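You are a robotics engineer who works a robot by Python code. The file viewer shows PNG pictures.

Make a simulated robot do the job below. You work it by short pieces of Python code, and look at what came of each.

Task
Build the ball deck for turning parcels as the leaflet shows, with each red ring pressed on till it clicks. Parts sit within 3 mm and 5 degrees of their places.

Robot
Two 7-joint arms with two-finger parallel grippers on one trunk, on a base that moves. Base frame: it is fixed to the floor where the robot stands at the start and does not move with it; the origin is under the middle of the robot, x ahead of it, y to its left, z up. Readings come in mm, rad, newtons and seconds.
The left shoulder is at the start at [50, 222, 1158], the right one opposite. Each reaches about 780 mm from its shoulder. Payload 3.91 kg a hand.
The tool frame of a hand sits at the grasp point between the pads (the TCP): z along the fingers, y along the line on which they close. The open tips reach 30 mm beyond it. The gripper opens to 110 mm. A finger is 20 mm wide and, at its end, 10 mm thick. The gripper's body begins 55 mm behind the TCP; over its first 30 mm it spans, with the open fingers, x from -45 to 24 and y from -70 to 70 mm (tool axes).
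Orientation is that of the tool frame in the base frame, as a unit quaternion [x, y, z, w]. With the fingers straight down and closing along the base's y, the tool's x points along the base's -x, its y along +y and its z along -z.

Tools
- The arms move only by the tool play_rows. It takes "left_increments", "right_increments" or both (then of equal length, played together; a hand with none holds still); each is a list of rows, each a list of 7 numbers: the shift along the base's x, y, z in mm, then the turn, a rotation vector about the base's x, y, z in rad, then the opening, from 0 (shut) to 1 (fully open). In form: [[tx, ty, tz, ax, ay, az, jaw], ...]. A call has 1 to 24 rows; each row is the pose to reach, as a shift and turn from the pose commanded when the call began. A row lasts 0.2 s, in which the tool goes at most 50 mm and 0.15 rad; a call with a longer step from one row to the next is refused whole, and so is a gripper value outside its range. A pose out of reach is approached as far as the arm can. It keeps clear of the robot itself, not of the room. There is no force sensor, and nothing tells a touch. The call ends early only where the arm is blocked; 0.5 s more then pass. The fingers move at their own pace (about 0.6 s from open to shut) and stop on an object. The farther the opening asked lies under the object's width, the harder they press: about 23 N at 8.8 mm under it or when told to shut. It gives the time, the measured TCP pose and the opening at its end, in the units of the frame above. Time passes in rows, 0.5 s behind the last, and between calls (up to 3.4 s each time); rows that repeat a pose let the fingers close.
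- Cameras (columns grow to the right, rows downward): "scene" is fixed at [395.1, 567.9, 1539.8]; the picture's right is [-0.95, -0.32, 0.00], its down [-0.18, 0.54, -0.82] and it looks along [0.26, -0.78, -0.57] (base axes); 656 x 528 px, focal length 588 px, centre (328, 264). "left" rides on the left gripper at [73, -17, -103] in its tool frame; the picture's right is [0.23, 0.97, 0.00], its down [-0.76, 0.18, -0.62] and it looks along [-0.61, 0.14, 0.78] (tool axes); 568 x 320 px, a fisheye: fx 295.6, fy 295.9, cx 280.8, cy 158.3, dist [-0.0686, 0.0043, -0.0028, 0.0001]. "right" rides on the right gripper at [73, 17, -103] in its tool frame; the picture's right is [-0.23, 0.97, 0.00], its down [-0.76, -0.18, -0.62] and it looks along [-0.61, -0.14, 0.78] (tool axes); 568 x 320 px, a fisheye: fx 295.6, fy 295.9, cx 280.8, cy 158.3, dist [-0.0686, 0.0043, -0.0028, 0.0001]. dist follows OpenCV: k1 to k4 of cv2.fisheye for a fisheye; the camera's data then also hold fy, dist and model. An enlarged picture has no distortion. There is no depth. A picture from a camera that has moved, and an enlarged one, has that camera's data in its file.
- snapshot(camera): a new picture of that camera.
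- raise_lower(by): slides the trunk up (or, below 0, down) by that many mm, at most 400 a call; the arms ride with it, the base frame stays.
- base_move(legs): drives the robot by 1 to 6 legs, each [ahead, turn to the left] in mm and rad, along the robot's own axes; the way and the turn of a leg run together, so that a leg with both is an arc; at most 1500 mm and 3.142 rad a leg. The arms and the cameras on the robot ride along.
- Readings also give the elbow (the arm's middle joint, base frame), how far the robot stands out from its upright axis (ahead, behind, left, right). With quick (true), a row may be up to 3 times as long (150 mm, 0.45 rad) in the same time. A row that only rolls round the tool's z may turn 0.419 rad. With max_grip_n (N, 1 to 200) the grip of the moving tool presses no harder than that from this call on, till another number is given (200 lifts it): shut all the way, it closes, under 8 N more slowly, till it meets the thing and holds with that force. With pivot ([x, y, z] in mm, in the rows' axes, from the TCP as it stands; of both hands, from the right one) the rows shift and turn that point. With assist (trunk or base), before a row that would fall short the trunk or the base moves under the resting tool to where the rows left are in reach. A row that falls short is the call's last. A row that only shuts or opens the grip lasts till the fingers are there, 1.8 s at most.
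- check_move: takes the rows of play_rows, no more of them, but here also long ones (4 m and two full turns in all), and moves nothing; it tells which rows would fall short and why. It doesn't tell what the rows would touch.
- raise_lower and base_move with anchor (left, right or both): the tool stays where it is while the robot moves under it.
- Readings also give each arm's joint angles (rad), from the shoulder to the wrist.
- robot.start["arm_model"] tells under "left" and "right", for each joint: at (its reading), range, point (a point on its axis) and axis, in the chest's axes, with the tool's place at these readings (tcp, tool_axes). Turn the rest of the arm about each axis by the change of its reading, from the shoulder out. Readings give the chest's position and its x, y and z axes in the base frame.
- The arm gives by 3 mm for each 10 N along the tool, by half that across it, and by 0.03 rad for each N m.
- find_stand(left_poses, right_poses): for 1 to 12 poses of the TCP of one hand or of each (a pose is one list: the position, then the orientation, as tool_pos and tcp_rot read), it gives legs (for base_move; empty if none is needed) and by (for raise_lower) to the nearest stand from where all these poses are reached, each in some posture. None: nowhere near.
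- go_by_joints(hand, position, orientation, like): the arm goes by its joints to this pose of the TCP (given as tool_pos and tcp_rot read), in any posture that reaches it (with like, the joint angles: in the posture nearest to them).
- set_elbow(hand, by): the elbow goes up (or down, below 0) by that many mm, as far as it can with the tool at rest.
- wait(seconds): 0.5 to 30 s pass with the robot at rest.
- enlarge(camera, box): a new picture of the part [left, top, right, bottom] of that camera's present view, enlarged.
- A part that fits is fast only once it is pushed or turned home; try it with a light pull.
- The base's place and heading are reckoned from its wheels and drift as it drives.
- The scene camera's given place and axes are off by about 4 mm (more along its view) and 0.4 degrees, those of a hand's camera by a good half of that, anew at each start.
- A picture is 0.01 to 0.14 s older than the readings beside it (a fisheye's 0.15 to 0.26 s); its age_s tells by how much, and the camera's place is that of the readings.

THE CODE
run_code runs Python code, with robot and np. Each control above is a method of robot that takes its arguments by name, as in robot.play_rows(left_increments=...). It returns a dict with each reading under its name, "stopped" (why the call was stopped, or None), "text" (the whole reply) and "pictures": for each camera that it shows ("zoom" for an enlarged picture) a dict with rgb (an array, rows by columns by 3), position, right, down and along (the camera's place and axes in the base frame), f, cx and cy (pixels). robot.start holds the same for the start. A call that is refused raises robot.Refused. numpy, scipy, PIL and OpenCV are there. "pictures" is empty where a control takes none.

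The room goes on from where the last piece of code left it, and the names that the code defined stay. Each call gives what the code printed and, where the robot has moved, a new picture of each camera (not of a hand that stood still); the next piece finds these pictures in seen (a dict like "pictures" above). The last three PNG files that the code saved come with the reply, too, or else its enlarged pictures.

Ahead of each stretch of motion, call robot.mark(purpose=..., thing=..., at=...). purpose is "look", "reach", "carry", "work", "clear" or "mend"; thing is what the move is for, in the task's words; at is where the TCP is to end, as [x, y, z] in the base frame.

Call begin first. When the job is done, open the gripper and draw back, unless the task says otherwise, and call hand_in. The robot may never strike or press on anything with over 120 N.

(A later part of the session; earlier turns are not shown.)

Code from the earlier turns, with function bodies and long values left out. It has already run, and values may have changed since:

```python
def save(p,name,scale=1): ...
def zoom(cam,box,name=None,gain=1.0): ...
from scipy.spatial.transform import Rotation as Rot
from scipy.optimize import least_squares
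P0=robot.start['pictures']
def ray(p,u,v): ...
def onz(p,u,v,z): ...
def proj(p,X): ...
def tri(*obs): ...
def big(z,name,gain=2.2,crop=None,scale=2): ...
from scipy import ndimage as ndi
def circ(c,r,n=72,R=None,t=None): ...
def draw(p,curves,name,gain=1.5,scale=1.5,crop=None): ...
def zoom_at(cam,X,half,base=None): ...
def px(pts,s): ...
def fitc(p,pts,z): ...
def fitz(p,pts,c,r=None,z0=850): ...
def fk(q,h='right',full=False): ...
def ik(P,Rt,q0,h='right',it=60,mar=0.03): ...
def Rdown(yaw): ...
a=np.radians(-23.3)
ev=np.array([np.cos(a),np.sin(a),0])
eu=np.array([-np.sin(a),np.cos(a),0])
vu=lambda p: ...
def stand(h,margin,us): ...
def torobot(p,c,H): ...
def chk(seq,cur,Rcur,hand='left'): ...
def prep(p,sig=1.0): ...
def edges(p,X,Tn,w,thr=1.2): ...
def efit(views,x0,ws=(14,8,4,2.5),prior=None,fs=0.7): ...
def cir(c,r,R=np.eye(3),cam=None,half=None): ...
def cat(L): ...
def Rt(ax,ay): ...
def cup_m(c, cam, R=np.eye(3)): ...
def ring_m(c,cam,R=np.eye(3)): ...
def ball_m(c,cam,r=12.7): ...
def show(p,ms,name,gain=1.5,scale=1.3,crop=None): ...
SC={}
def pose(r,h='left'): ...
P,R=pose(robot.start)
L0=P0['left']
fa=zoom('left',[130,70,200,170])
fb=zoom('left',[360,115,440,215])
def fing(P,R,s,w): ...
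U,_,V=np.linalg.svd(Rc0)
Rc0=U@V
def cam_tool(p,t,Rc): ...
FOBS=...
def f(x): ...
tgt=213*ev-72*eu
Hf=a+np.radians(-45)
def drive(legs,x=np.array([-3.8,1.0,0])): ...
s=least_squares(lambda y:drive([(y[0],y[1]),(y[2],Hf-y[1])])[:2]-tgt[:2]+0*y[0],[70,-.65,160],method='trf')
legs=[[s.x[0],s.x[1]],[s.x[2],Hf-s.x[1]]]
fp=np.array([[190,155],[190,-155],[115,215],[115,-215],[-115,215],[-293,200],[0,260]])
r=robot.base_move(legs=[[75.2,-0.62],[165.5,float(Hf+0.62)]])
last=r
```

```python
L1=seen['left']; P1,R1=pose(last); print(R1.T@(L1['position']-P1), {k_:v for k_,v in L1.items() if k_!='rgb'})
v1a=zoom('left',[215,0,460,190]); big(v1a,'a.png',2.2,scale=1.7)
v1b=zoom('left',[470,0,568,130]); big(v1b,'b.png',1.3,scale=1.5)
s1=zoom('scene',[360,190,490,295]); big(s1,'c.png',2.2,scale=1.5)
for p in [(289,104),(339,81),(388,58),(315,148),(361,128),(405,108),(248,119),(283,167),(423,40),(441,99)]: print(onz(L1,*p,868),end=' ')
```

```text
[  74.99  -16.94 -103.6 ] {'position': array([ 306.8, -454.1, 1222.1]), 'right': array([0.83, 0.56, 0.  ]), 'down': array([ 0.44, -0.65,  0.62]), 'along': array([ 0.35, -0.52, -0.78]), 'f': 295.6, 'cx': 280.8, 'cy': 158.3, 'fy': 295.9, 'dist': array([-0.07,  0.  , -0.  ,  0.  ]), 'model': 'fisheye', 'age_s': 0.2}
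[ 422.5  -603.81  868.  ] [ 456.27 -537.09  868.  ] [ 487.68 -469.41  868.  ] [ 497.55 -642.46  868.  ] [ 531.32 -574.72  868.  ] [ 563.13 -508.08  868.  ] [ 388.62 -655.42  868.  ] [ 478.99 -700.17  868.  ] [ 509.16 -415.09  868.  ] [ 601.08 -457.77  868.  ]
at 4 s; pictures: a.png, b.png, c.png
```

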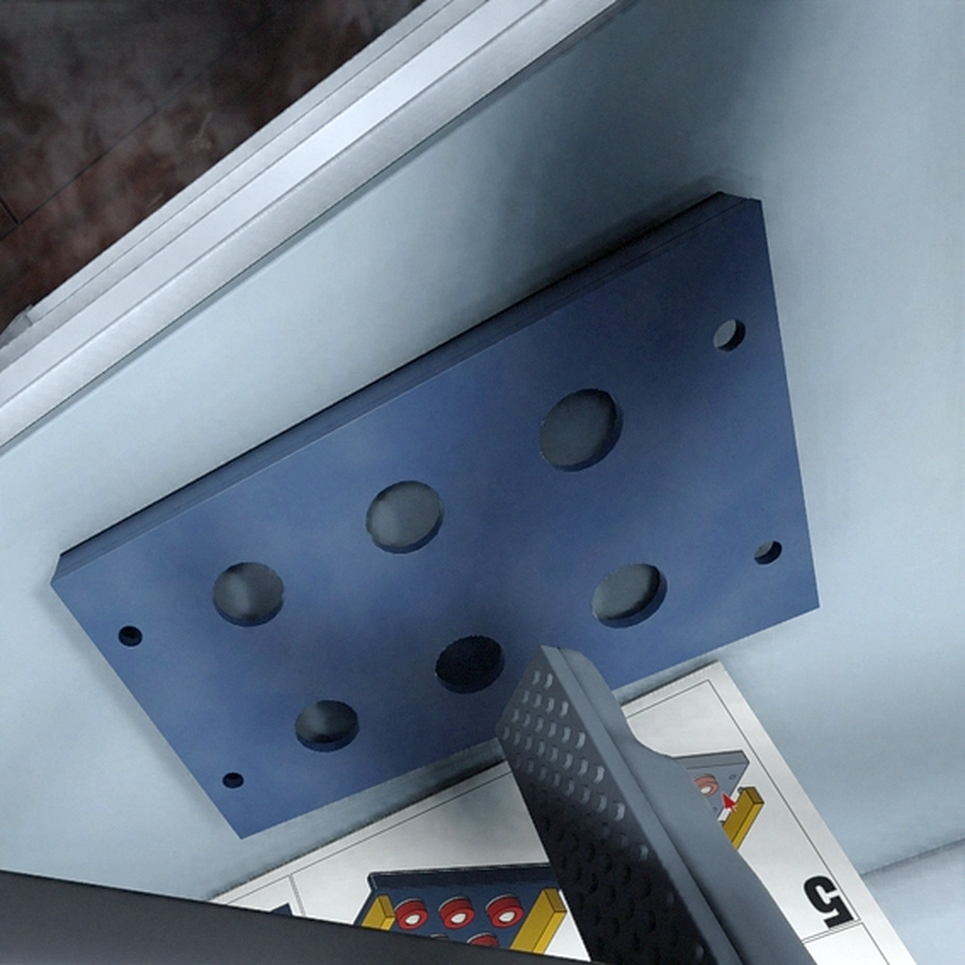

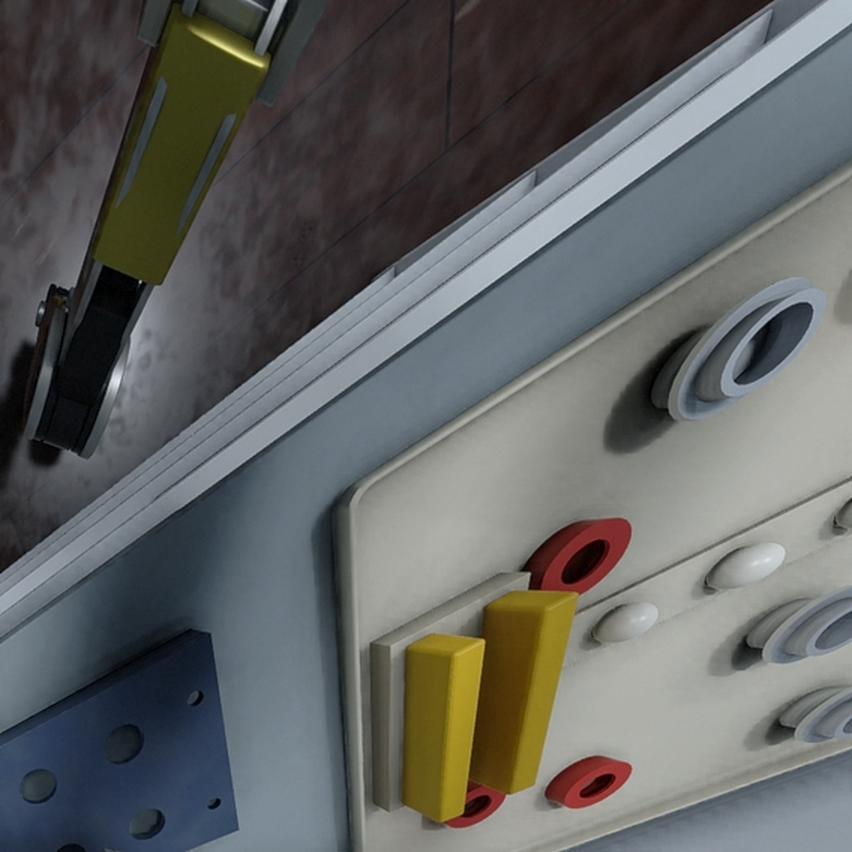

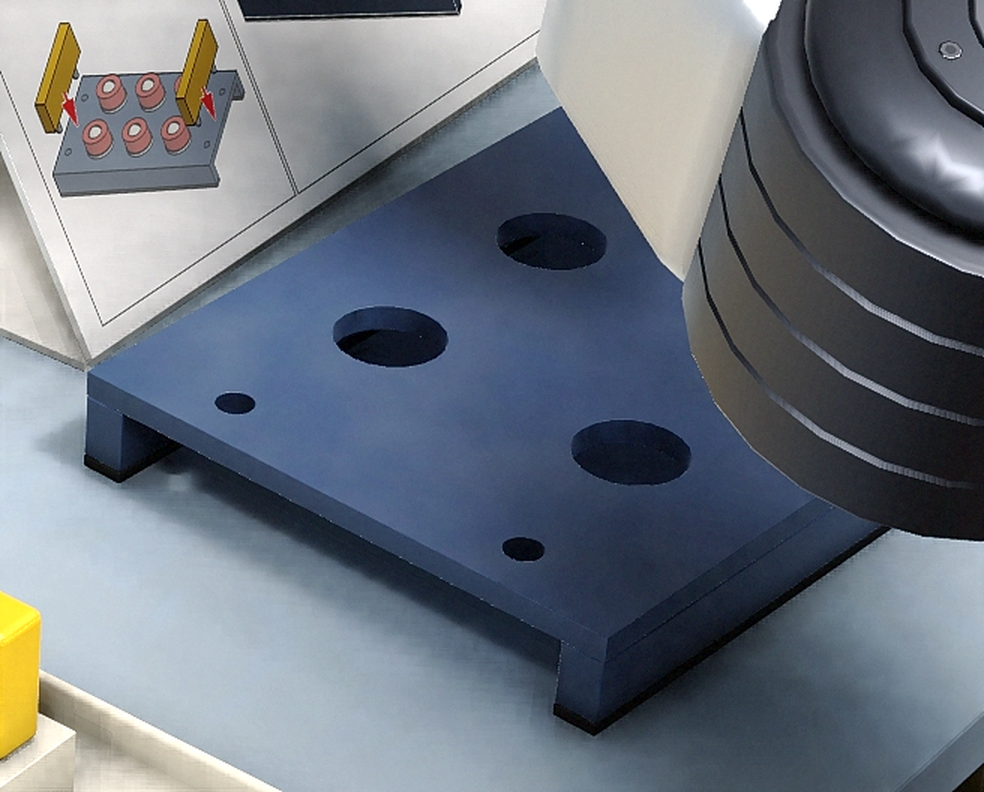

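```python
def line(A,B,n=40):
    A=np.array(A,float);B=np.array(B,float); t=np.linspace(0.03,0.97,n)[:,None]
    return A+(B-A)*t,np.tile((B-A)/np.linalg.norm(B-A),(n,1)),np.ones(n,bool)
PD=dict(pv=42.,pu=75.,su=134.,sv=50.,R=16.2,r=5.5,hv=92.,hu=152.)
HIJ=[(i,j) for j in (1,0,-1) for i in (1,-1)]
def plate_local(D,skip=(),near=False):
    L=[cir([i*D['pv'],j*D['pu'],0],D['R']) for n,(i,j) in enumerate(HIJ) if n not in skip]
    for i in (1,-1):
        for j in (1,-1):
            c=cir([i*D['sv'],j*D['su'],0],D['r']); L.append(tuple(t[::2] for t in c))
    hv,hu=D['hv'],D['hu']
    L+=[line([hv,-hu,0],[hv,hu,0],80),line([-hv,hu,0],[hv,hu,0],60),line([-hv,-hu,0],[hv,-hu,0],60)]
    return cat(L)
def xf(m,R,t): return m[0]@R.T+t,m[1]@R.T,m[2]
def Rz(y): return Rot.from_euler('z',y).as_matrix()
keys=list(PD)
def fn(x):
    D=dict(zip(keys,x[5:])); return xf(plate_local(D),Rot.from_rotvec([x[3],x[4],0]).as_matrix()@Rz(x[2]),[x[0],x[1],868])
x,info=efit([(v1a,fn)],[493.2,-556,np.radians(-26.2),0,0]+list(PD.values()),ws=(8,5,3,2))
print(x[:2],np.degrees(x[2:5]),dict(zip(keys,x[5:].round(2))),info); show(v1a,[fn(x)],'a.png',2,1.7)
xa=x
def fn2(x):
    D=dict(zip(keys,xa[5:])); D['R']=x[4]; D['r']=x[5]; m=xf(plate_local(D,skip=(3,4,5)),Rz(x[2]),[x[0],x[1],x[3]])
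    uv=proj(s1,m[0])*1.5; return m[0],m[1],(uv[:,0]<700)&(uv[:,1]>115)
x,info=efit([(s1,fn2)],[490.6,-557.5,np.radians(-26.6),868,16.2,5.5],ws=(8,5,3,2))
print(x,np.degrees(x[2]),info); show(s1,[fn2(x)],'b.png',2,1.5)
```

```text
[ 494.89 -556.52] [-26.79  -0.54  -0.06] {'pv': np.float64(42.49), 'pu': np.float64(75.86), 'su': np.float64(134.57), 'sv': np.float64(50.58), 'R': np.float64(16.38), 'r': np.float64(5.41), 'hv': np.float64(90.78), 'hu': np.float64(151.57)} {'n': 958, 'inl': 0.98, 'med': 0.1}
[ 492.53 -563.27   -0.47  864.09   16.41    5.54] -27.136600443747444 {'n': 500, 'inl': 0.98, 'med': 0.22}
at 4 s; pictures: a.png, b.png
```

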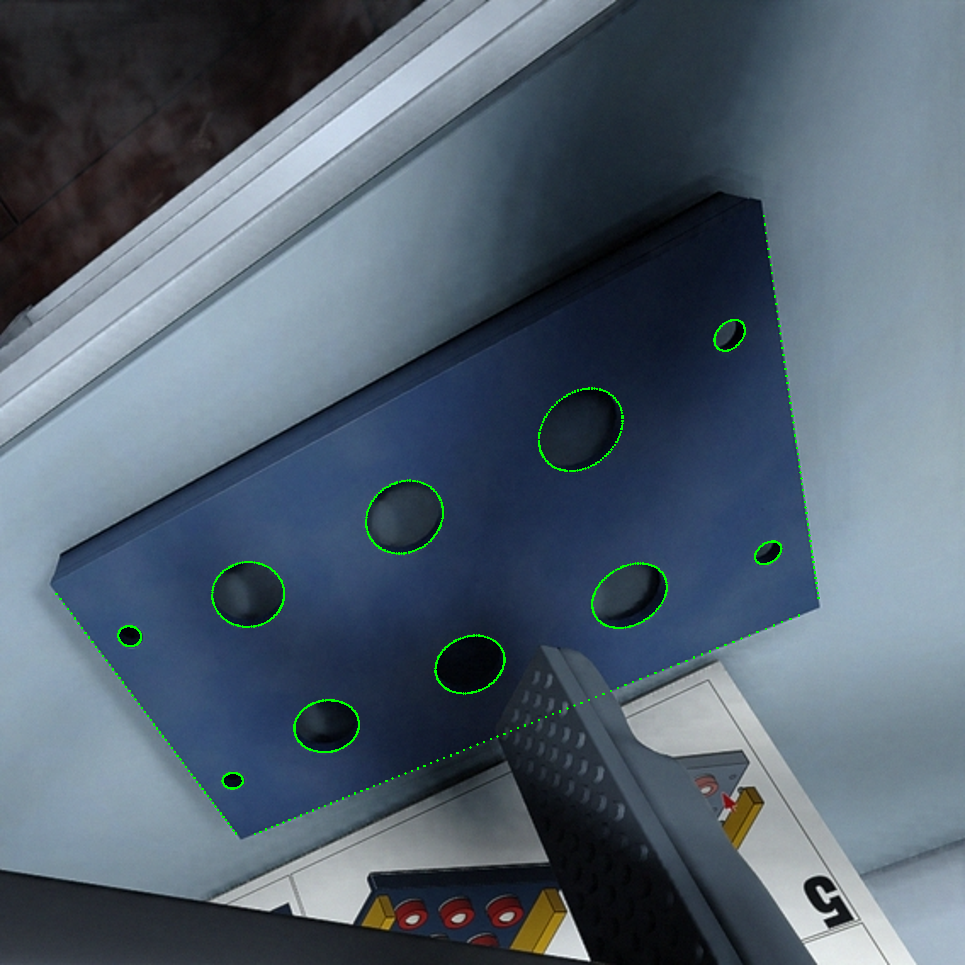

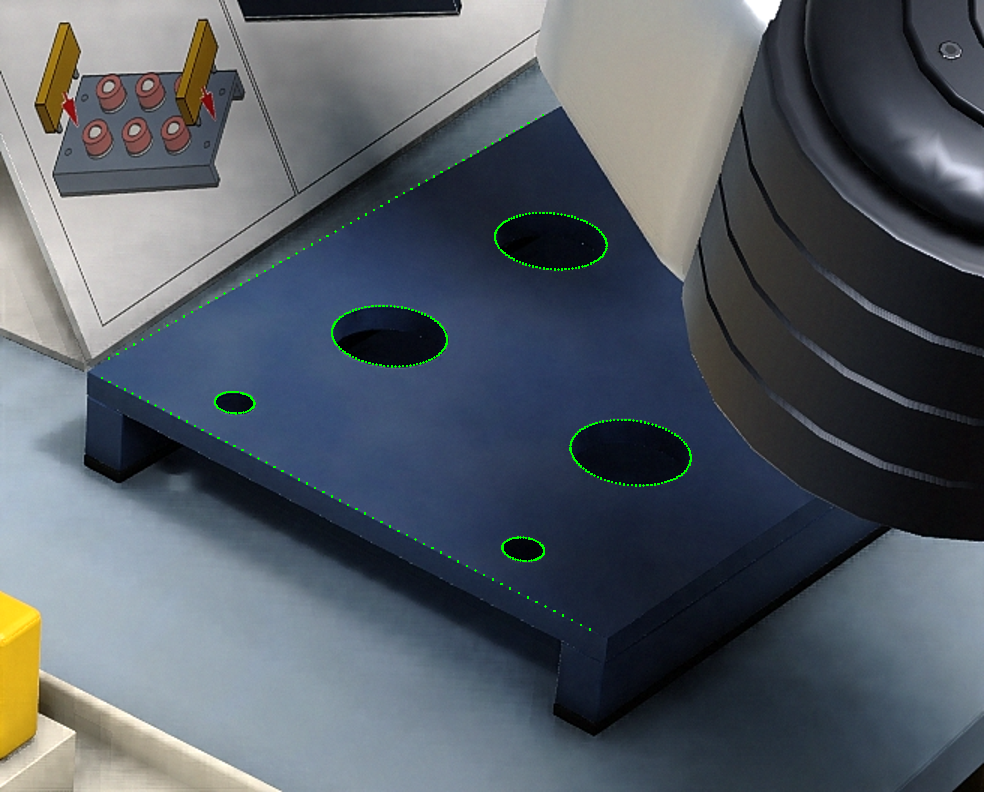

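```python
PD=dict(pv=42.,pu=75.,su=133.,sv=50.,R=16.2,r=5.35,hv=90.,hu=150.)
YAW=np.radians(-26.8)
cmdP,cmdR=pose(last); cmdP=np.array([349.7,-517.9,1119.0]); cmdR=Rdown(np.arctan2(-0.9326,0.361)); jaw=1.0
LOG=[]
def VU(v,u,z): return v*ev+u*eu+np.array([0,0,z])
def mkrows(way,R1=None,j1=None,vmax=42.,acc=14.,rf=(0.1,0.85),jf=(0.1,0.7),rad=35.,vend=0.,P=None,R0=None,j0=None):
    P=cmdP if P is None else P; R0=cmdR if R0 is None else R0; j0=jaw if j0 is None else j0
    R1=R0 if R1 is None else R1; j1=j0 if j1 is None else j1
    W=[np.array(P,float)]+[np.array(w,float) for w in way]; pts=[W[0]]
    for i in range(1,len(W)-1):
        d0=W[i]-W[i-1]; d1=W[i+1]-W[i]; l0,l1=np.linalg.norm(d0),np.linalg.norm(d1)
        A=W[i]-d0/l0*min(rad*(1 if l0<100 else 2),l0*.5); B=W[i]+d1/l1*min(rad*(1 if l1<100 else 2),l1*.5)
        pts+=[(1-t)**2*A+2*t*(1-t)*W[i]+t*t*B for t in np.linspace(0,1,12)]
    pts=np.array(pts+[W[-1]]); s=np.r_[0,np.cumsum(np.linalg.norm(np.diff(pts,axis=0),axis=1)+1e-9)]; Ls=s[-1]
    rv=Rot.from_matrix(R1@R0.T).as_rotvec()
    for n in range(1,80):
        kk=np.arange(n)+.5; v=np.minimum(np.minimum(acc*(kk+.2),acc*0.8*(n-kk)),vmax)
        if v.sum()>=Ls and np.linalg.norm(rv)*1.5/(n*(rf[1]-rf[0]))<0.14: break
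    ss=np.cumsum(v)/v.sum()*Ls; sm=lambda t,f:(lambda x:x*x*(3-2*x))(np.clip((t-f[0])/(f[1]-f[0]),0,1))
    rows=[]
    for i,q in enumerate(ss):
        t=(i+1)/n; p=np.array([np.interp(q,s,pts[:,c]) for c in range(3)])
        rows.append((p,Rot.from_rotvec(rv*sm(t,rf)).as_matrix()@R0,j0+(j1-j0)*sm(t,jf)))
    return rows
def rel(rows): return [[*map(float,p-cmdP),*map(float,Rot.from_matrix(R@cmdR.T).as_rotvec()),float(j)] for p,R,j in rows]
def check(rows):
    rr=rel(rows)
    if len(rr)>24: rr=[rr[int(round(i))] for i in np.linspace(0,len(rr)-1,24)]
    return robot.check_move(left_increments=rr)['text']
def play(rows,chk=True,**kw):
    global cmdP,cmdR,jaw,last
    if chk:
        t=check(rows)
        if 'every row is in reach' not in t: raise RuntimeError(t)
    for i in range(0,len(rows),24):
        ch=rows[i:i+24]; last=robot.play_rows(left_increments=rel(ch),**kw)
        cmdP,cmdR,jaw=ch[-1][0].copy(),ch[-1][1].copy(),ch[-1][2]
        P,R=pose(last); LOG.append((cmdP.copy(),cmdR.copy(),P,R,last))
        print('t',last['time'],'cmd',cmdP,'read-cmd',P-cmdP,np.degrees(Rot.from_matrix(R@cmdR.T).as_rotvec()),'grip',last['left_grip_width'],'elbow',last['left_elbow'],'q',np.round(last['left_joint angles'],2),'chest',last['chest position'])
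        if last['stopped']: print(last['text']); raise RuntimeError('stopped')
    return last
# scene -> present base frame, from the plate (rough)
def sc2b(p): return np.array(p)+np.array([2.5,1.0,2.0])
c=sc2b(SC['cup2'])
rows=mkrows([VU(690,-150,1020),c+[0,0,110],c+[0,0,70]],Rdown(YAW),0.52)
print(len(rows),check(rows))
```

```text
20 every row is in reach
at 4 s; pictures: scene
```

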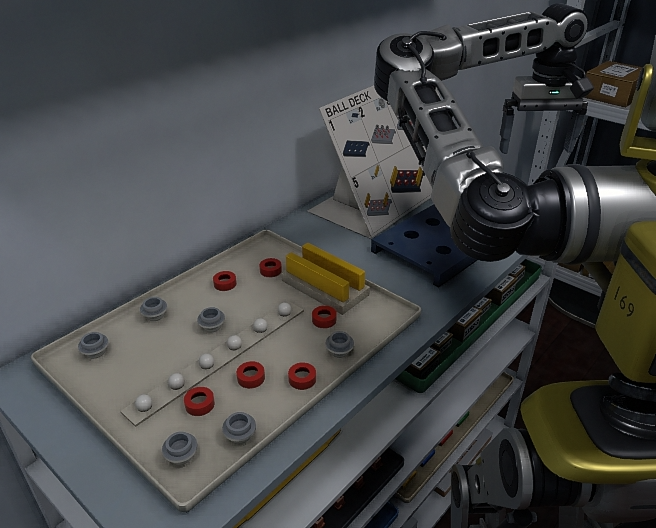

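```python
robot.mark(purpose='reach',thing='first grey cup',at=(c+[0,0,21]).tolist())
play(rows)
L2=last['pictures']['left']; print(L2['position'])
def zl_at(X,half):
    b=last['pictures']['left'] if 'left' in last['pictures'] else robot.snapshot(camera='left')['pictures']['left']
    u,v=proj(b,X)[0]; u=int(round(u)); v=int(round(v))
    return zoom('left',[max(u-half,0),max(v-half,0),min(u+half,568),min(v+half,320)])
v2=zl_at(c,55); show(v2,[cup_m(c,v2['position'])],'a.png')
v2w=zoom('left',[100,0,470,220]); big(v2w,'b.png',1.2,scale=1.6)
```

```text
t 8.3 cmd [ 849.63 -129.06  944.  ] read-cmd [-1.13  0.16 -3.2 ] [ 0.22 -0.05 -0.13] grip 57.7 elbow [631.2, 65.6, 1132.7] q [ 1.79  1.94 -1.77  1.53  1.49 -1.58  0.32] chest [173.8, -154.8, 1155.1]
Traceback (most recent call last):
  File "code23", line 4, in <module>
    L2=last['pictures']['left']; print(L2['position'])
       ~~~~~~~~~~~~~~~~^^^^^^^^
KeyError: 'left'
at 8 s; pictures: scene, left
```

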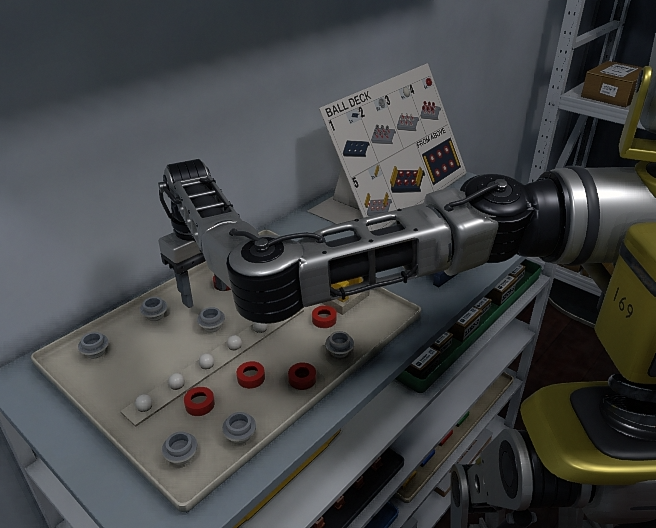

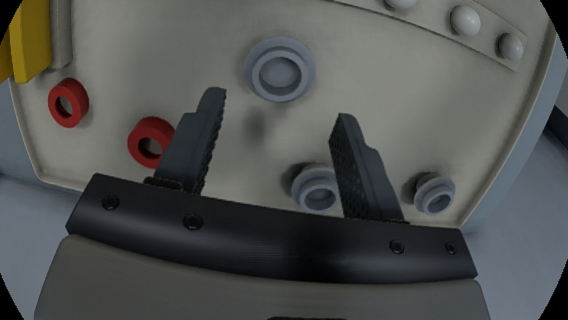

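```python
def snap(): return robot.snapshot(camera='left')['pictures']['left']
def zl_at(X,half,b):
    u,v=proj(b,X)[0]; u=int(round(u)); v=int(round(v))
    return zoom('left',[max(u-half,0),max(v-half,0),min(u+half,568),min(v+half,320)])
L2=snap(); print(L2['position'],seen['left']['position'],L2['age_s'], pose(last)[1].T@(L2['position']-pose(last)[0]))
v2=zl_at(c,55,L2); show(v2,[cup_m(c,v2['position'])],'a.png')
fc=zoom('left',[180,70,250,140]); fd=zoom('left',[315,100,385,170])
big(fc,'b.png',2,scale=1.6); big(fd,'c.png',2,scale=1.6)
```

```text
[ 775.8 -109.8 1044.2] [ 775.8 -109.8 1044.2] 0.195 [  73.56  -15.5  -103.39]
at 8 s; pictures: a.png, b.png, c.png
```

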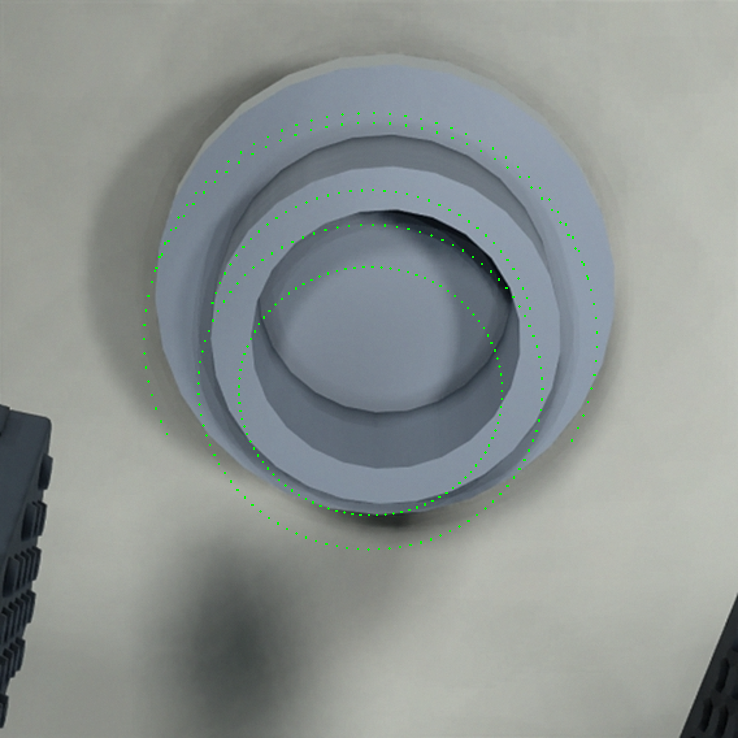

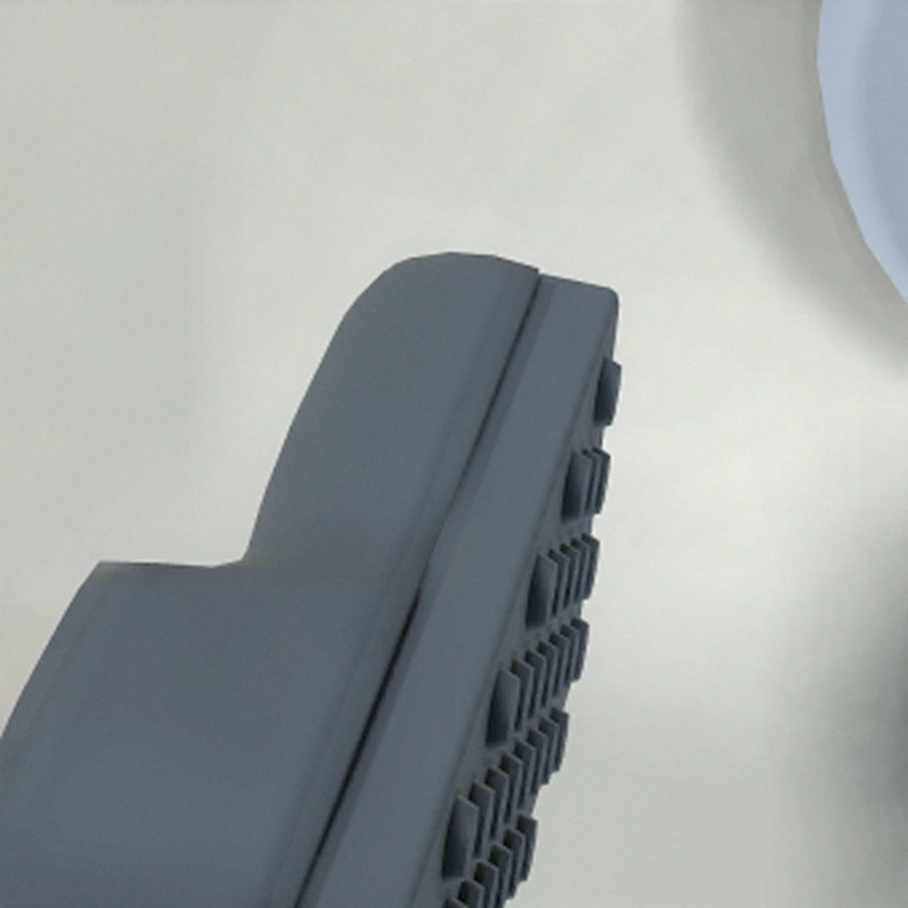

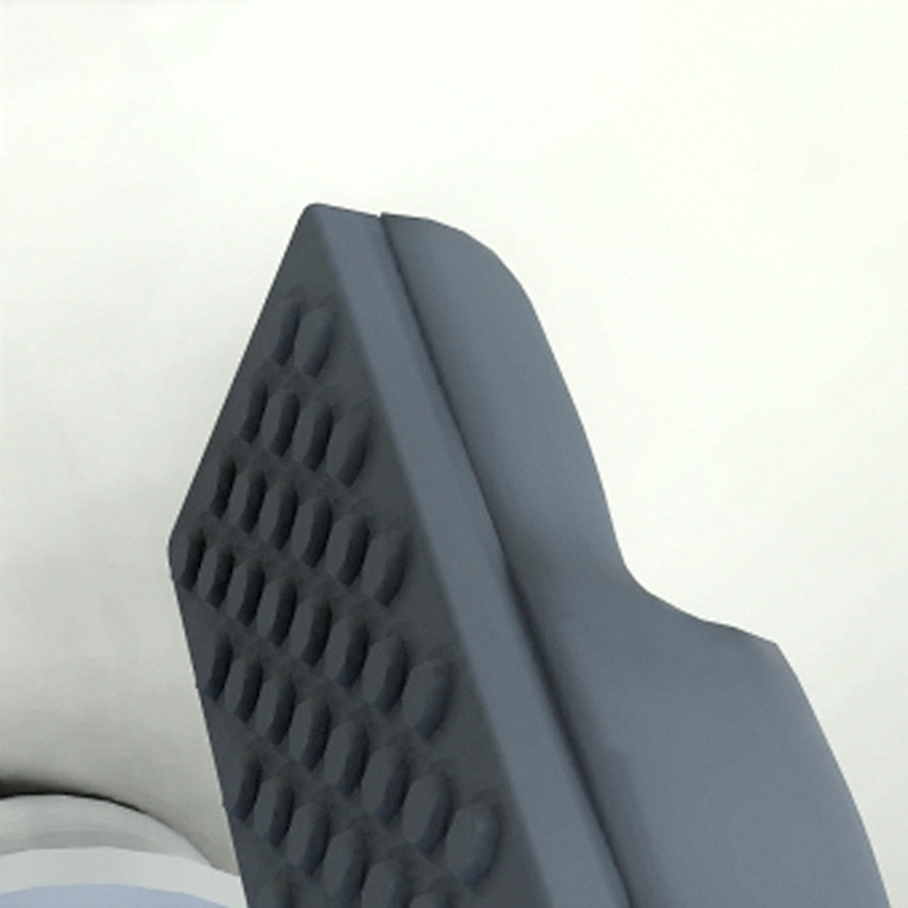

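```python
FOBS2=FOBS+[(fc,px([(622,290)],1.6)[0],[10,-28.7,30]),(fd,px([(309,200)],1.6)[0],[10,28.7,30]),(fd,px([(167,549)],1.6)[0],[-10,28.7,30])]
def f(x):
    Rc=Rot.from_rotvec(x[5:8]).as_matrix()@Rc0
    r=[proj(cam_tool(p,x[:3],Rc),np.array(X)*[x[3]/10,1,1]+[0,np.sign(X[1])*x[4],0])[0]-uv for p,uv,X in FOBS2]
    return np.r_[np.concatenate(r),x[5:8]/0.004]
s=least_squares(f,[73,-17,-103,10,0,0,0,0]); print(s.x[:5],np.degrees(s.x[5:]),s.fun)
# cup with free size details
def cupD(x):
    R=Rt(x[3],x[4]); c=x[:3]; z=R[:,2]; cam=v2['position']
    return cat([cir(c,x[5],R),cir(c,x[6],R),cir(c-x[7]*z,24,R,cam,(-.4,1.1)),cir(c-x[8]*z,24,R,cam,(.6,1.1)),cir(c-x[7]*z,x[5],R,cam,(.4,1.1)),cir(c-x[9]*z,x[6],R,cam,(-1.1,-.3))])
c1=onz(v2,386/1.3,337/1.3,876)
x,info=efit([(v2,cupD)],[*c1,0,0,17.5,13.4,10,13.3,13.7],ws=(8,5,3,2)); print(x[:3],np.degrees(x[3:5]),x[5:],info); show(v2,[cupD(x)],'a.png')
xc=x
# other parts in view
views={}
for nm,half in [('ring0',35),('ring1',35),('ball0',25),('ball1',25),('cup0',35),('cup1',35)]:
    p=sc2b(SC[nm])+(xc[:3]-c); z=zl_at(p,half,L2); views[nm]=z
    mod={'r':ring_m,'b':ball_m,'c':cup_m}[nm[0]]
    x,info=efit([(z,lambda x:mod(x,z['position']))],p,ws=(24,14,8,4,2.5)); print(nm,x,x-SC[nm],info)
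print('cup2',xc[:3]-SC['cup2'])
```

```text
[  76.81  -17.86 -104.1     9.87    1.22] [-0.2   0.02  0.05] [-0.09 -0.53  0.57 -0.63  0.15 -0.37  0.12  0.39 -0.33  0.85  0.05 -0.26 -0.22  0.2  -0.85  0.09  0.23]
[ 844.01 -126.08  875.58] [-0.32 -0.57] [17.21 13.24 12.13 20.39 14.03] {'n': 322, 'inl': 0.89, 'med': 0.25}
ring0 [ 881.73 -248.95  859.55] [-0.77  3.2   1.55] {'n': 193, 'inl': 0.83, 'med': 0.36}
ring1 [ 814.65 -319.86  858.95] [0.12 2.65 0.95] {'n': 231, 'inl': 0.98, 'med': 0.31}
ball0 [852.78  76.6  852.77] [-2.59  2.49 -1.23] {'n': 96, 'inl': 0.91, 'med': 0.24}
ball1 [829.23  21.25 852.87] [-2.17  2.3  -1.13] {'n': 96, 'inl': 1.0, 'med': 0.16}
cup0 [1001.69   -3.15  873.54] [-3.23  4.24  1.54] {'n': 306, 'inl': 0.92, 'med': 0.24}
cup1 [ 958.46 -119.78  874.17] [-2.7   4.35  2.17] {'n': 284, 'inl': 0.89, 'med': 0.38}
cup2 [-3.12  3.97  3.58]
at 8 s; pictures: a.png
```

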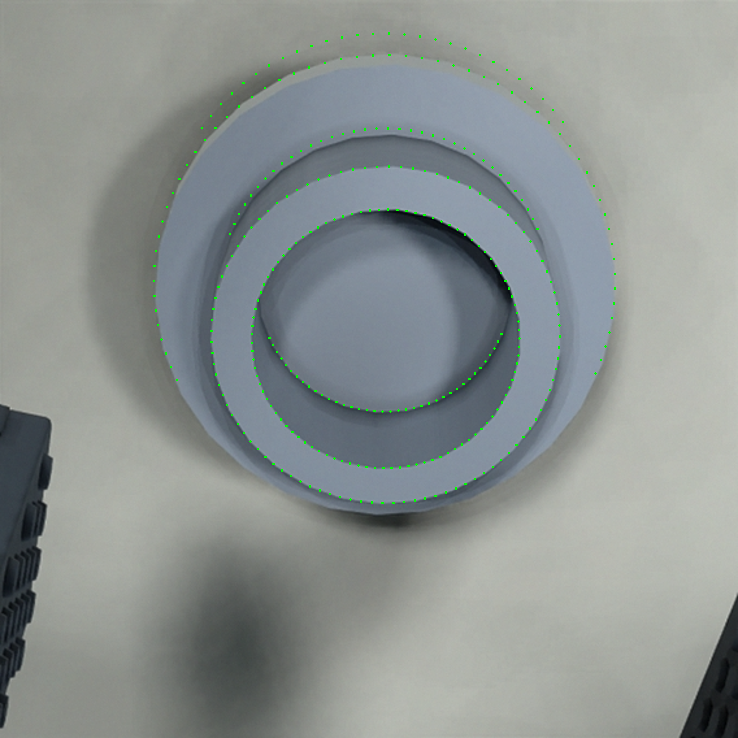

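```python
tc=np.array([76.3,-17.6,-103.3]); Rc=Rot.from_rotvec(np.radians([-0.2,0,0.05])).as_matrix()@Rc0
def fix(p,P=None,R=None):
    P=cmdP if P is None else P; R=cmdR if R is None else R
    q=dict(p); M=R@Rc; q.update(position=P+R@tc,right=M[:,0],down=M[:,1],along=M[:,2]); 
    if '_g' not in q and p['rgb'].shape[0]>400: prep(q)
    return q
v2f=fix(v2)
def cupD(x):
    R=Rt(x[3],x[4]); c=x[:3]; z=R[:,2]; cam=v2f['position']
    return cat([cir(c,17.5,R),cir(c,x[5],R),cir(c-x[7]*z,x[6],R,cam,(-.3,1.1)),cir(c-x[8]*z,x[6],R,cam,(.75,1.1)),cir(c-x[7]*z,17.5,R,cam,(.4,1.1)),cir(c-x[9]*z,x[5],R,cam,(-1.1,-.3))])
o,d=ray(v2f,386/1.3,337/1.3); c1=o+d*np.linalg.norm(xc[:3]-v2['position'])*17.5/17.21
x,info=efit([(v2f,lambda x:cat([cir(x[:3],17.5),cir(x[:3],x[3])]))],[*c1,13.45],ws=(8,4,2)); print(x,info)
x,info=efit([(v2f,cupD)],[*x[:3],0,0,13.45,24,10,13.3,14],ws=(4,3,2)); print(x[:3],np.degrees(x[3:5]),x[5:],info); show(v2f,[cupD(x)],'a.png')
print('tool frame',cmdR.T@(x[:3]-cmdP))
```

```text
[ 843.27 -127.23  876.68   13.46] {'n': 192, 'inl': 1.0, 'med': 0.22}
[ 843.36 -127.25  876.43] [-0.4  -0.37] [13.46 23.98 10.02 13.97 14.02] {'n': 346, 'inl': 0.98, 'med': 0.2}
tool frame [ 6.41 -1.21 67.57]
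at 8 s; pictures: a.png
```

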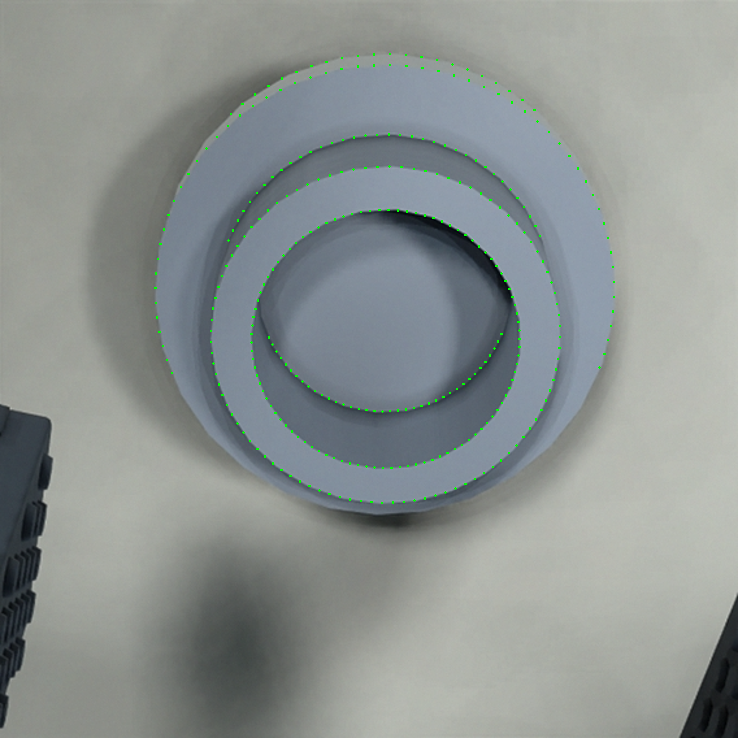

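```python
def cup_m(c,cam,R=np.eye(3),held=False):
    z=R[:,2]
    return cat([cir(c,17.5,R),cir(c,13.46,R),cir(c-10*z,24,R,cam,(-.3,1.1)),cir(c-14*z,24,R,cam,(.75,1.1)),cir(c-10*z,17.5,R,cam,(.4,1.1)),cir(c-14*z,13.46,R,cam,(-1.1,-.4))])
cw=x[:3].copy(); tgt=cw+[0,0,22]
rows=mkrows([tgt+[0,0,22],tgt],j1=0.5,vmax=16,acc=7)
play(rows)
L=fix(snap()); v=fix(zl_at(cw,75,L))
x,info=efit([(v,lambda x:cup_m(x,v['position']))],cw,ws=(20,12,6,3,2)); print(x,info,cmdR.T@(x-cmdP)); show(v,[cup_m(x,v['position'])],'a.png')
sz=zoom_at('scene',SC['cup2']+[0,0,10],35); big(sz,'b.png',1.5,scale=1.3)
```

```text
t 10.0 cmd [ 843.36 -127.25  898.43] read-cmd [ 0.54 -0.25 -1.23] [-0.11  0.03 -0.16] grip 54.5 elbow [630.9, 65.7, 1130.1] q [ 1.81  1.95 -1.93  1.53  1.48 -1.43  0.33] chest [173.9, -156.3, 1157.8]
[ 847.14 -127.78  871.94] {'n': 37, 'inl': 0.59, 'med': 0.88} [-3.61  1.23 26.49]
at 10 s; pictures: scene, left, a.png, b.png
```

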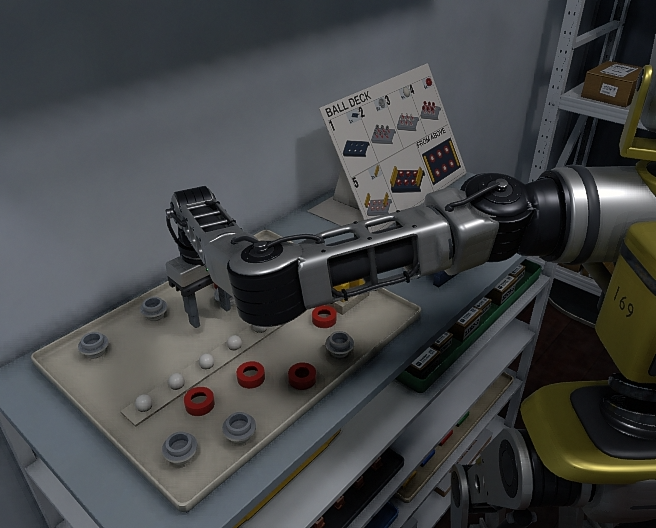

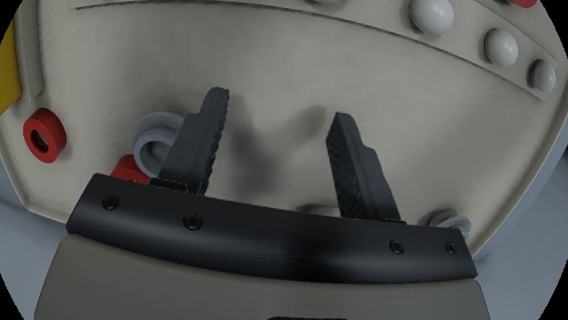

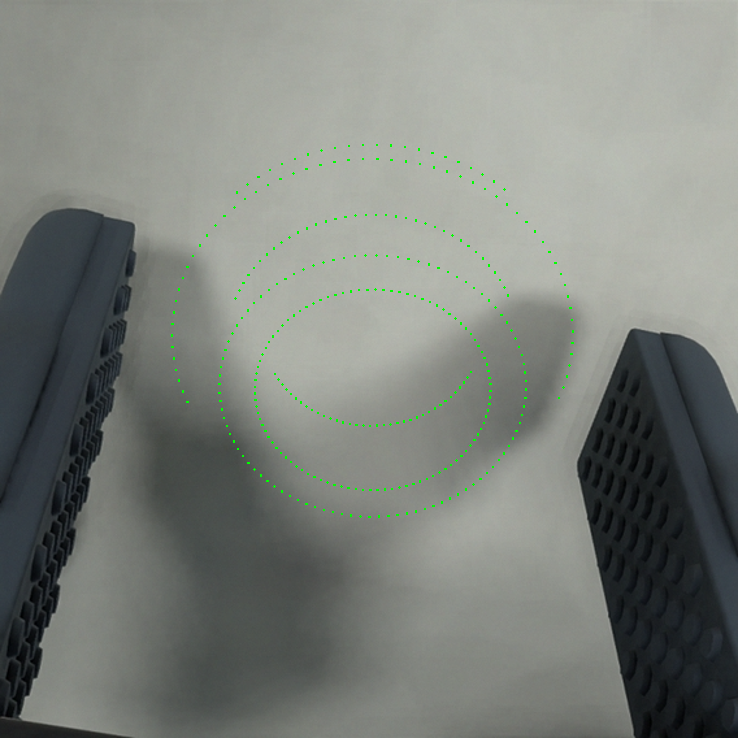

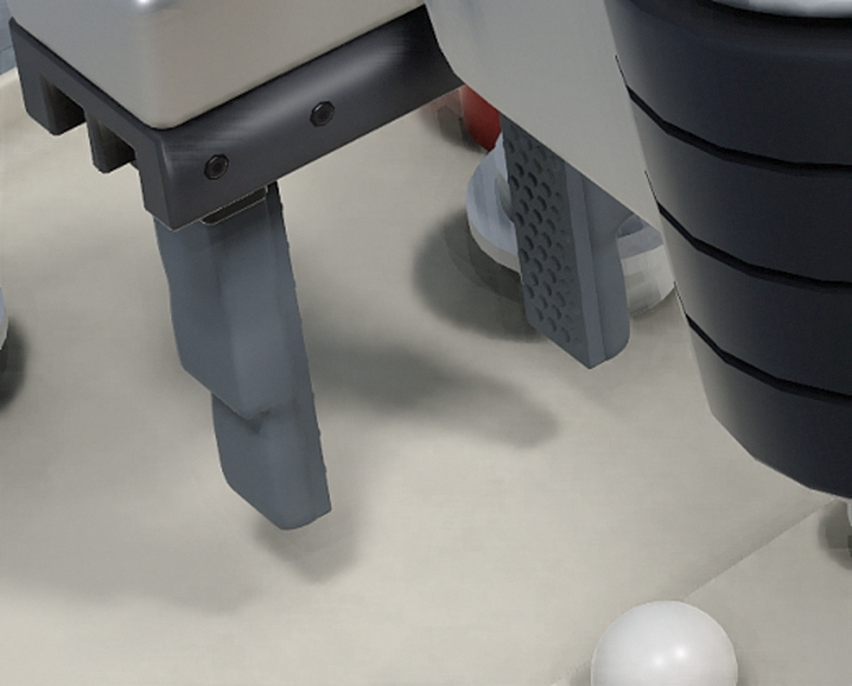

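```python
print(np.array([r_[0] for r_ in rows]),[round(r_[2],3) for r_ in rows]); print(last['text'])
w=fix(zoom('left',[90,90,210,210])); big(w,'a.png',1.5,scale=1.4)
print(onz(L,160,150,876.4), 'was',cw)
for nm,half in [('ring1',40),('ball0',25),('ball1',30),('ball2',35)]:
    p=SC[nm]+[-3.5,2.5,4]; z=fix(zl_at(p,half,L))
    mod={'r':ring_m,'b':lambda c,cam:ball_m(c,cam,12.5),'c':cup_m}[nm[0]]
    x,info=efit([(z,lambda x:mod(x,z['position']))],p,ws=(30,24,14,8,4,2.5)); print(nm,x,x-SC[nm],info)
rr=robot.snapshot(camera='right')
```

```text
[[ 848.63 -128.77  940.23]
 [ 846.21 -128.07  931.07]
 [ 843.89 -127.4   918.53]
 [ 843.36 -127.25  907.37]
 [ 843.36 -127.25  900.66]
 [ 843.36 -127.25  898.43]] [np.float64(0.519), np.float64(0.513), np.float64(0.505), np.float64(0.5), np.float64(0.5), np.float64(0.5)]
time: 10.0
left_tool_pos: [843.9, -127.5, 897.2]
left_tcp_rot: [0.233, 0.972, -0.001, 0.0]
left_grip_width: 54.5
left_joint angles: [1.812, 1.953, -1.929, 1.532, 1.485, -1.433, 0.332]
left_elbow: [630.9, 65.7, 1130.1]
right_tool_pos: [22.4, -595.2, 1112.1]
right_tcp_rot: [0.565, 0.825, -0.001, 0.001]
right_grip_width: 109.9
right_joint angles: [-0.215, 2.265, 0.386, 2.014, -0.913, 1.377, -2.55]
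right_elbow: [-203.0, -419.8, 1347.2]
left joints allow a turn about the tool's z of: [3.316, -2.618]
trunk travel left (down, up): [-400.0, 82.0]
robot x, y, heading: [174.4, -155.6, -1.201]
stands out: [403.0, 293.0, 692.0, 521.0]
chest position: [173.9, -156.3, 1157.8]
chest axes: [[0.3607, -0.9327, 0.0001], [0.9327, 0.3607, 0.0001], [-0.0001, 0.0001, 1.0]]
[ 842.38 -197.26  876.4 ] was [ 843.36 -127.25  876.43]
ring1 [ 812.23 -320.01  862.52] [-2.3   2.5   4.52] {'n': 228, 'inl': 0.96, 'med': 0.3}
ball0 [847.64  73.43 860.03] [-7.73 -0.68  6.03] {'n': 95, 'inl': 0.79, 'med': 0.24}
ball1 [824.89  19.36 859.78] [-6.51  0.42  5.78] {'n': 96, 'inl': 0.98, 'med': 0.11}
ball2 [801.86 -35.12 859.63] [-5.65  1.15  5.63] {'n': 96, 'inl': 1.0, 'med': 0.19}
at 10 s; pictures: a.png
```

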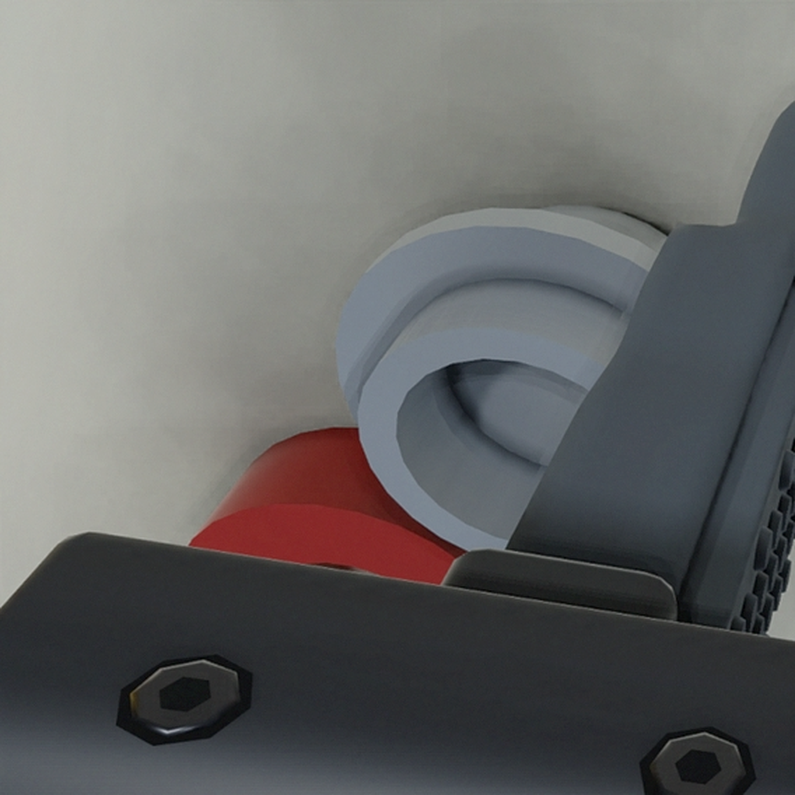

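```python
def dark_mask(p,X,thr=75):
    uv=proj(p,X); g=ndi.minimum_filter(ndi.gaussian_filter(p['rgb'].max(-1).astype(float),1.5),7)
    return ndi.map_coordinates(g,[uv[:,1],uv[:,0]],order=1,mode='nearest')>thr
print(fitc(w,px([(359,425),(385,365),(480,328),(600,350),(375,475),(450,540)],1.4),876.4))
c0,_=fitc(w,px([(397,430),(420,382),(490,358),(580,385),(425,495),(500,540)],1.4),876.4); print(c0)
def mm(x):
    m=cup_m(x[:3],w['position'],Rt(*x[3:5])); uv=proj(w,m[0])*1.4
    return m[0],m[1],m[2]&(uv[:,0]<660-(uv[:,1]-230)*0.5)&(uv[:,1]<540)
x,info=efit([(w,mm)],[c0[0],c0[1],876.4,0,0],ws=(10,6,3,2)); print(x[:3],np.degrees(x[3:]),info,vu(x[:3]),vu(cw)); show(w,[mm(x)],'a.png',scale=1.4)
cn=x[:3].copy()
print('ring0 top edge',[np.hypot(*(onz(w,u/1.4,v/1.4,862.5)-(SC['ring0']+[-3,3,4.5]))[:2]) for u,v in [(192,545),(250,512),(320,504),(400,522),(455,555)]])
```

```text
(array([ 849.63, -199.79,   18.52]), np.float64(0.43566749070911825))
[ 849.31 -200.78   13.9 ]
[ 848.06 -199.89  877.77] [-0.23 -0.31] {'n': 179, 'inl': 0.98, 'med': 0.21} [858. 152.] [825. 217.]
ring0 top edge [np.float64(22.021969763235735), np.float64(21.686155430776363), np.float64(22.43278452092703), np.float64(22.947878142840967), np.float64(22.482567661573395)]
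at 10 s; pictures: a.png
```

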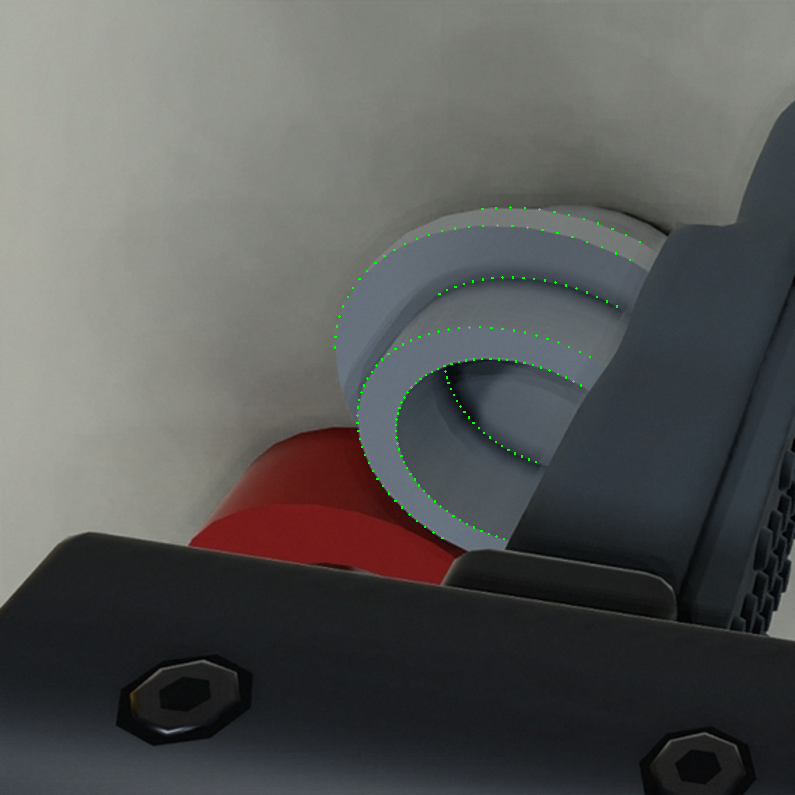

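```python
cw=np.r_[cn[:2],877.2]; tgt=cw+[0,0,22]
robot.mark(purpose='mend',thing='first grey cup, at its new place',at=tgt.tolist())
rows=mkrows([cmdP+[0,0,32],tgt+[0,0,32],tgt],vmax=22,acc=8,rad=14)
play(rows)
L=fix(snap()); v=fix(zl_at(cw,75,L))
x,info=efit([(v,lambda x:cup_m(x,v['position']))],cw,ws=(20,12,6,3,2)); print(x,info,cmdR.T@(x-cmdP)); show(v,[cup_m(x,v['position'])],'a.png')
```

```text
t 12.1 cmd [ 848.06 -199.89  899.2 ] read-cmd [-0.36  2.19  0.4 ] [-0.03 -0.11 -0.27] grip 54.5 elbow [663.5, 17.8, 1143.6] q [ 1.74  1.76 -1.92  1.48  1.56 -1.38  0.46] chest [174.0, -156.3, 1157.7]
[ 849.63 -201.42  874.29] {'n': 332, 'inl': 0.97, 'med': 0.26} [-2.09 -0.66 24.91]
at 12 s; pictures: scene, left, a.png
```

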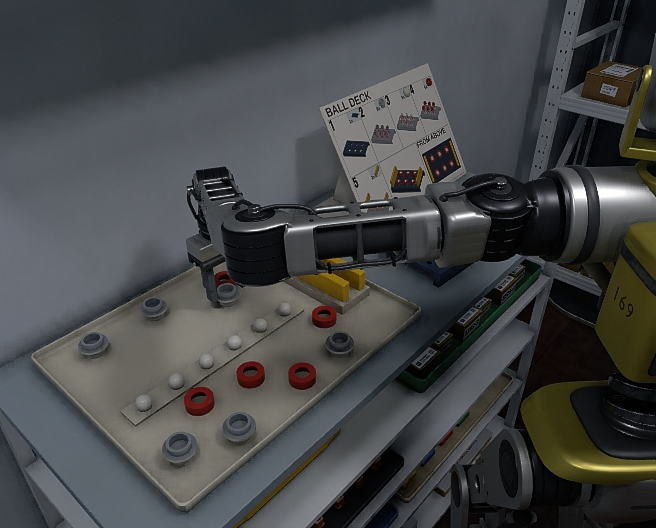

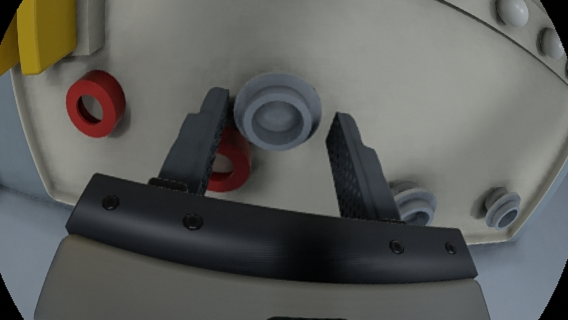

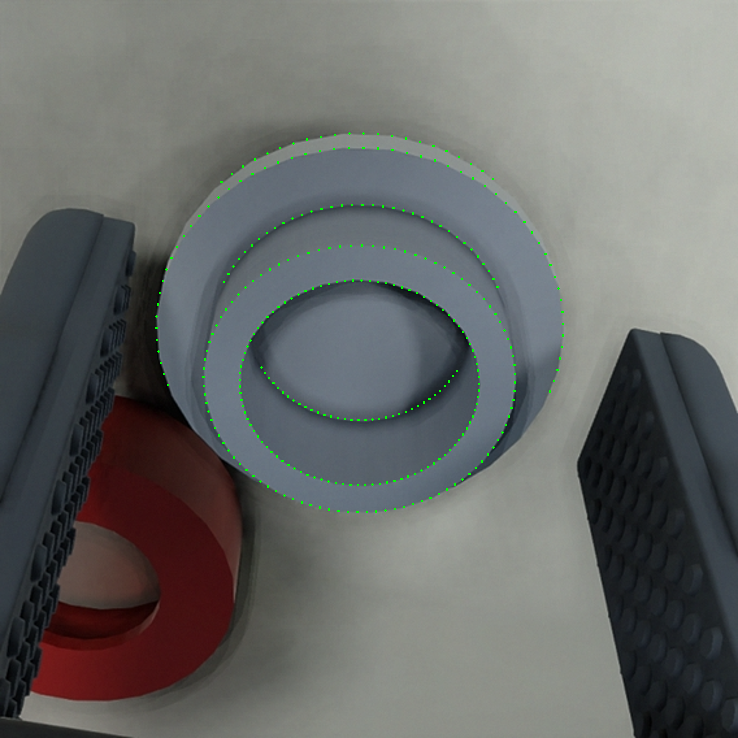

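```python
r=robot.snapshot(camera='left'); print(r['text'],r.keys(), r['pictures']['left']['position'],r['pictures']['left']['age_s'],L['age_s'])
L=fix(r['pictures']['left']); v=fix(zl_at(cw,75,L))
x,info=efit([(v,lambda x:cup_m(x,v['position']))],x,ws=(12,6,3,2)); print(x,info,cmdR.T@(x-cmdP))
x2,info=efit([(v,lambda x:cup_m(x[:3],v['position'],Rt(*x[3:5])))],[*x,0,0],ws=(3,2)); print(x2[:3],np.degrees(x2[3:]),info)
print(cmdP+cmdR@np.array([73,-17,-103]))
```

```text
taken dict_keys(['stopped', 'text', 'taken', 'pictures']) [ 773.3 -179.3 1002.7] 0.202 0.202
[ 849.62 -201.42  874.29] {'n': 334, 'inl': 0.96, 'med': 0.26} [-2.09 -0.66 24.91]
[ 849.67 -201.42  874.16] [-0.08 -0.33] {'n': 336, 'inl': 0.97, 'med': 0.24}
[ 775.24 -182.15 1002.2 ]
at 12 s; pictures: 135_zoom.png
```

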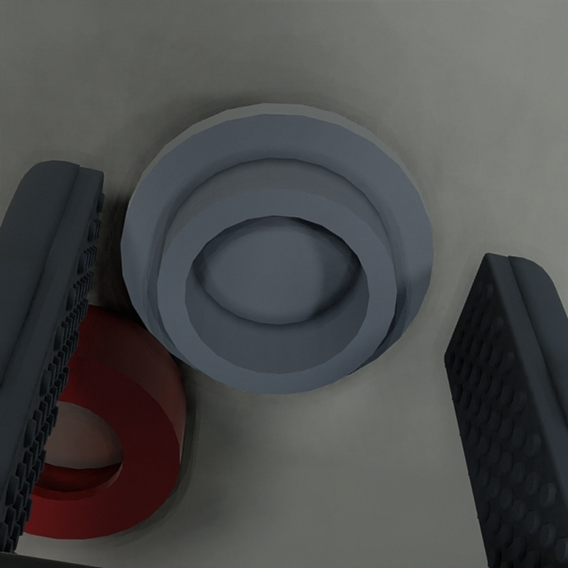

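```python
last=robot.wait(seconds=0.5); P,R=pose(last); print(last['time'],P-cmdP,last['chest position'])
b=snap(); print(b['position']); L=fix(b); v=fix(zl_at(cw,75,L))
x,info=efit([(v,lambda x:cup_m(x,v['position']))],x,ws=(20,12,6,3,2)); print(x,info,cmdR.T@(x-cmdP)); show(v,[cup_m(x,v['position'])],'a.png',scale=0.8)
```

```text
12.6 [-0.46  2.09  0.5 ] [174.0, -156.3, 1157.7]
[ 773.1 -179.4 1002.7]
[ 849.71 -201.41  875.52] {'n': 336, 'inl': 0.96, 'med': 0.24} [-2.16 -0.62 23.68]
at 13 s; pictures: scene, a.png
```

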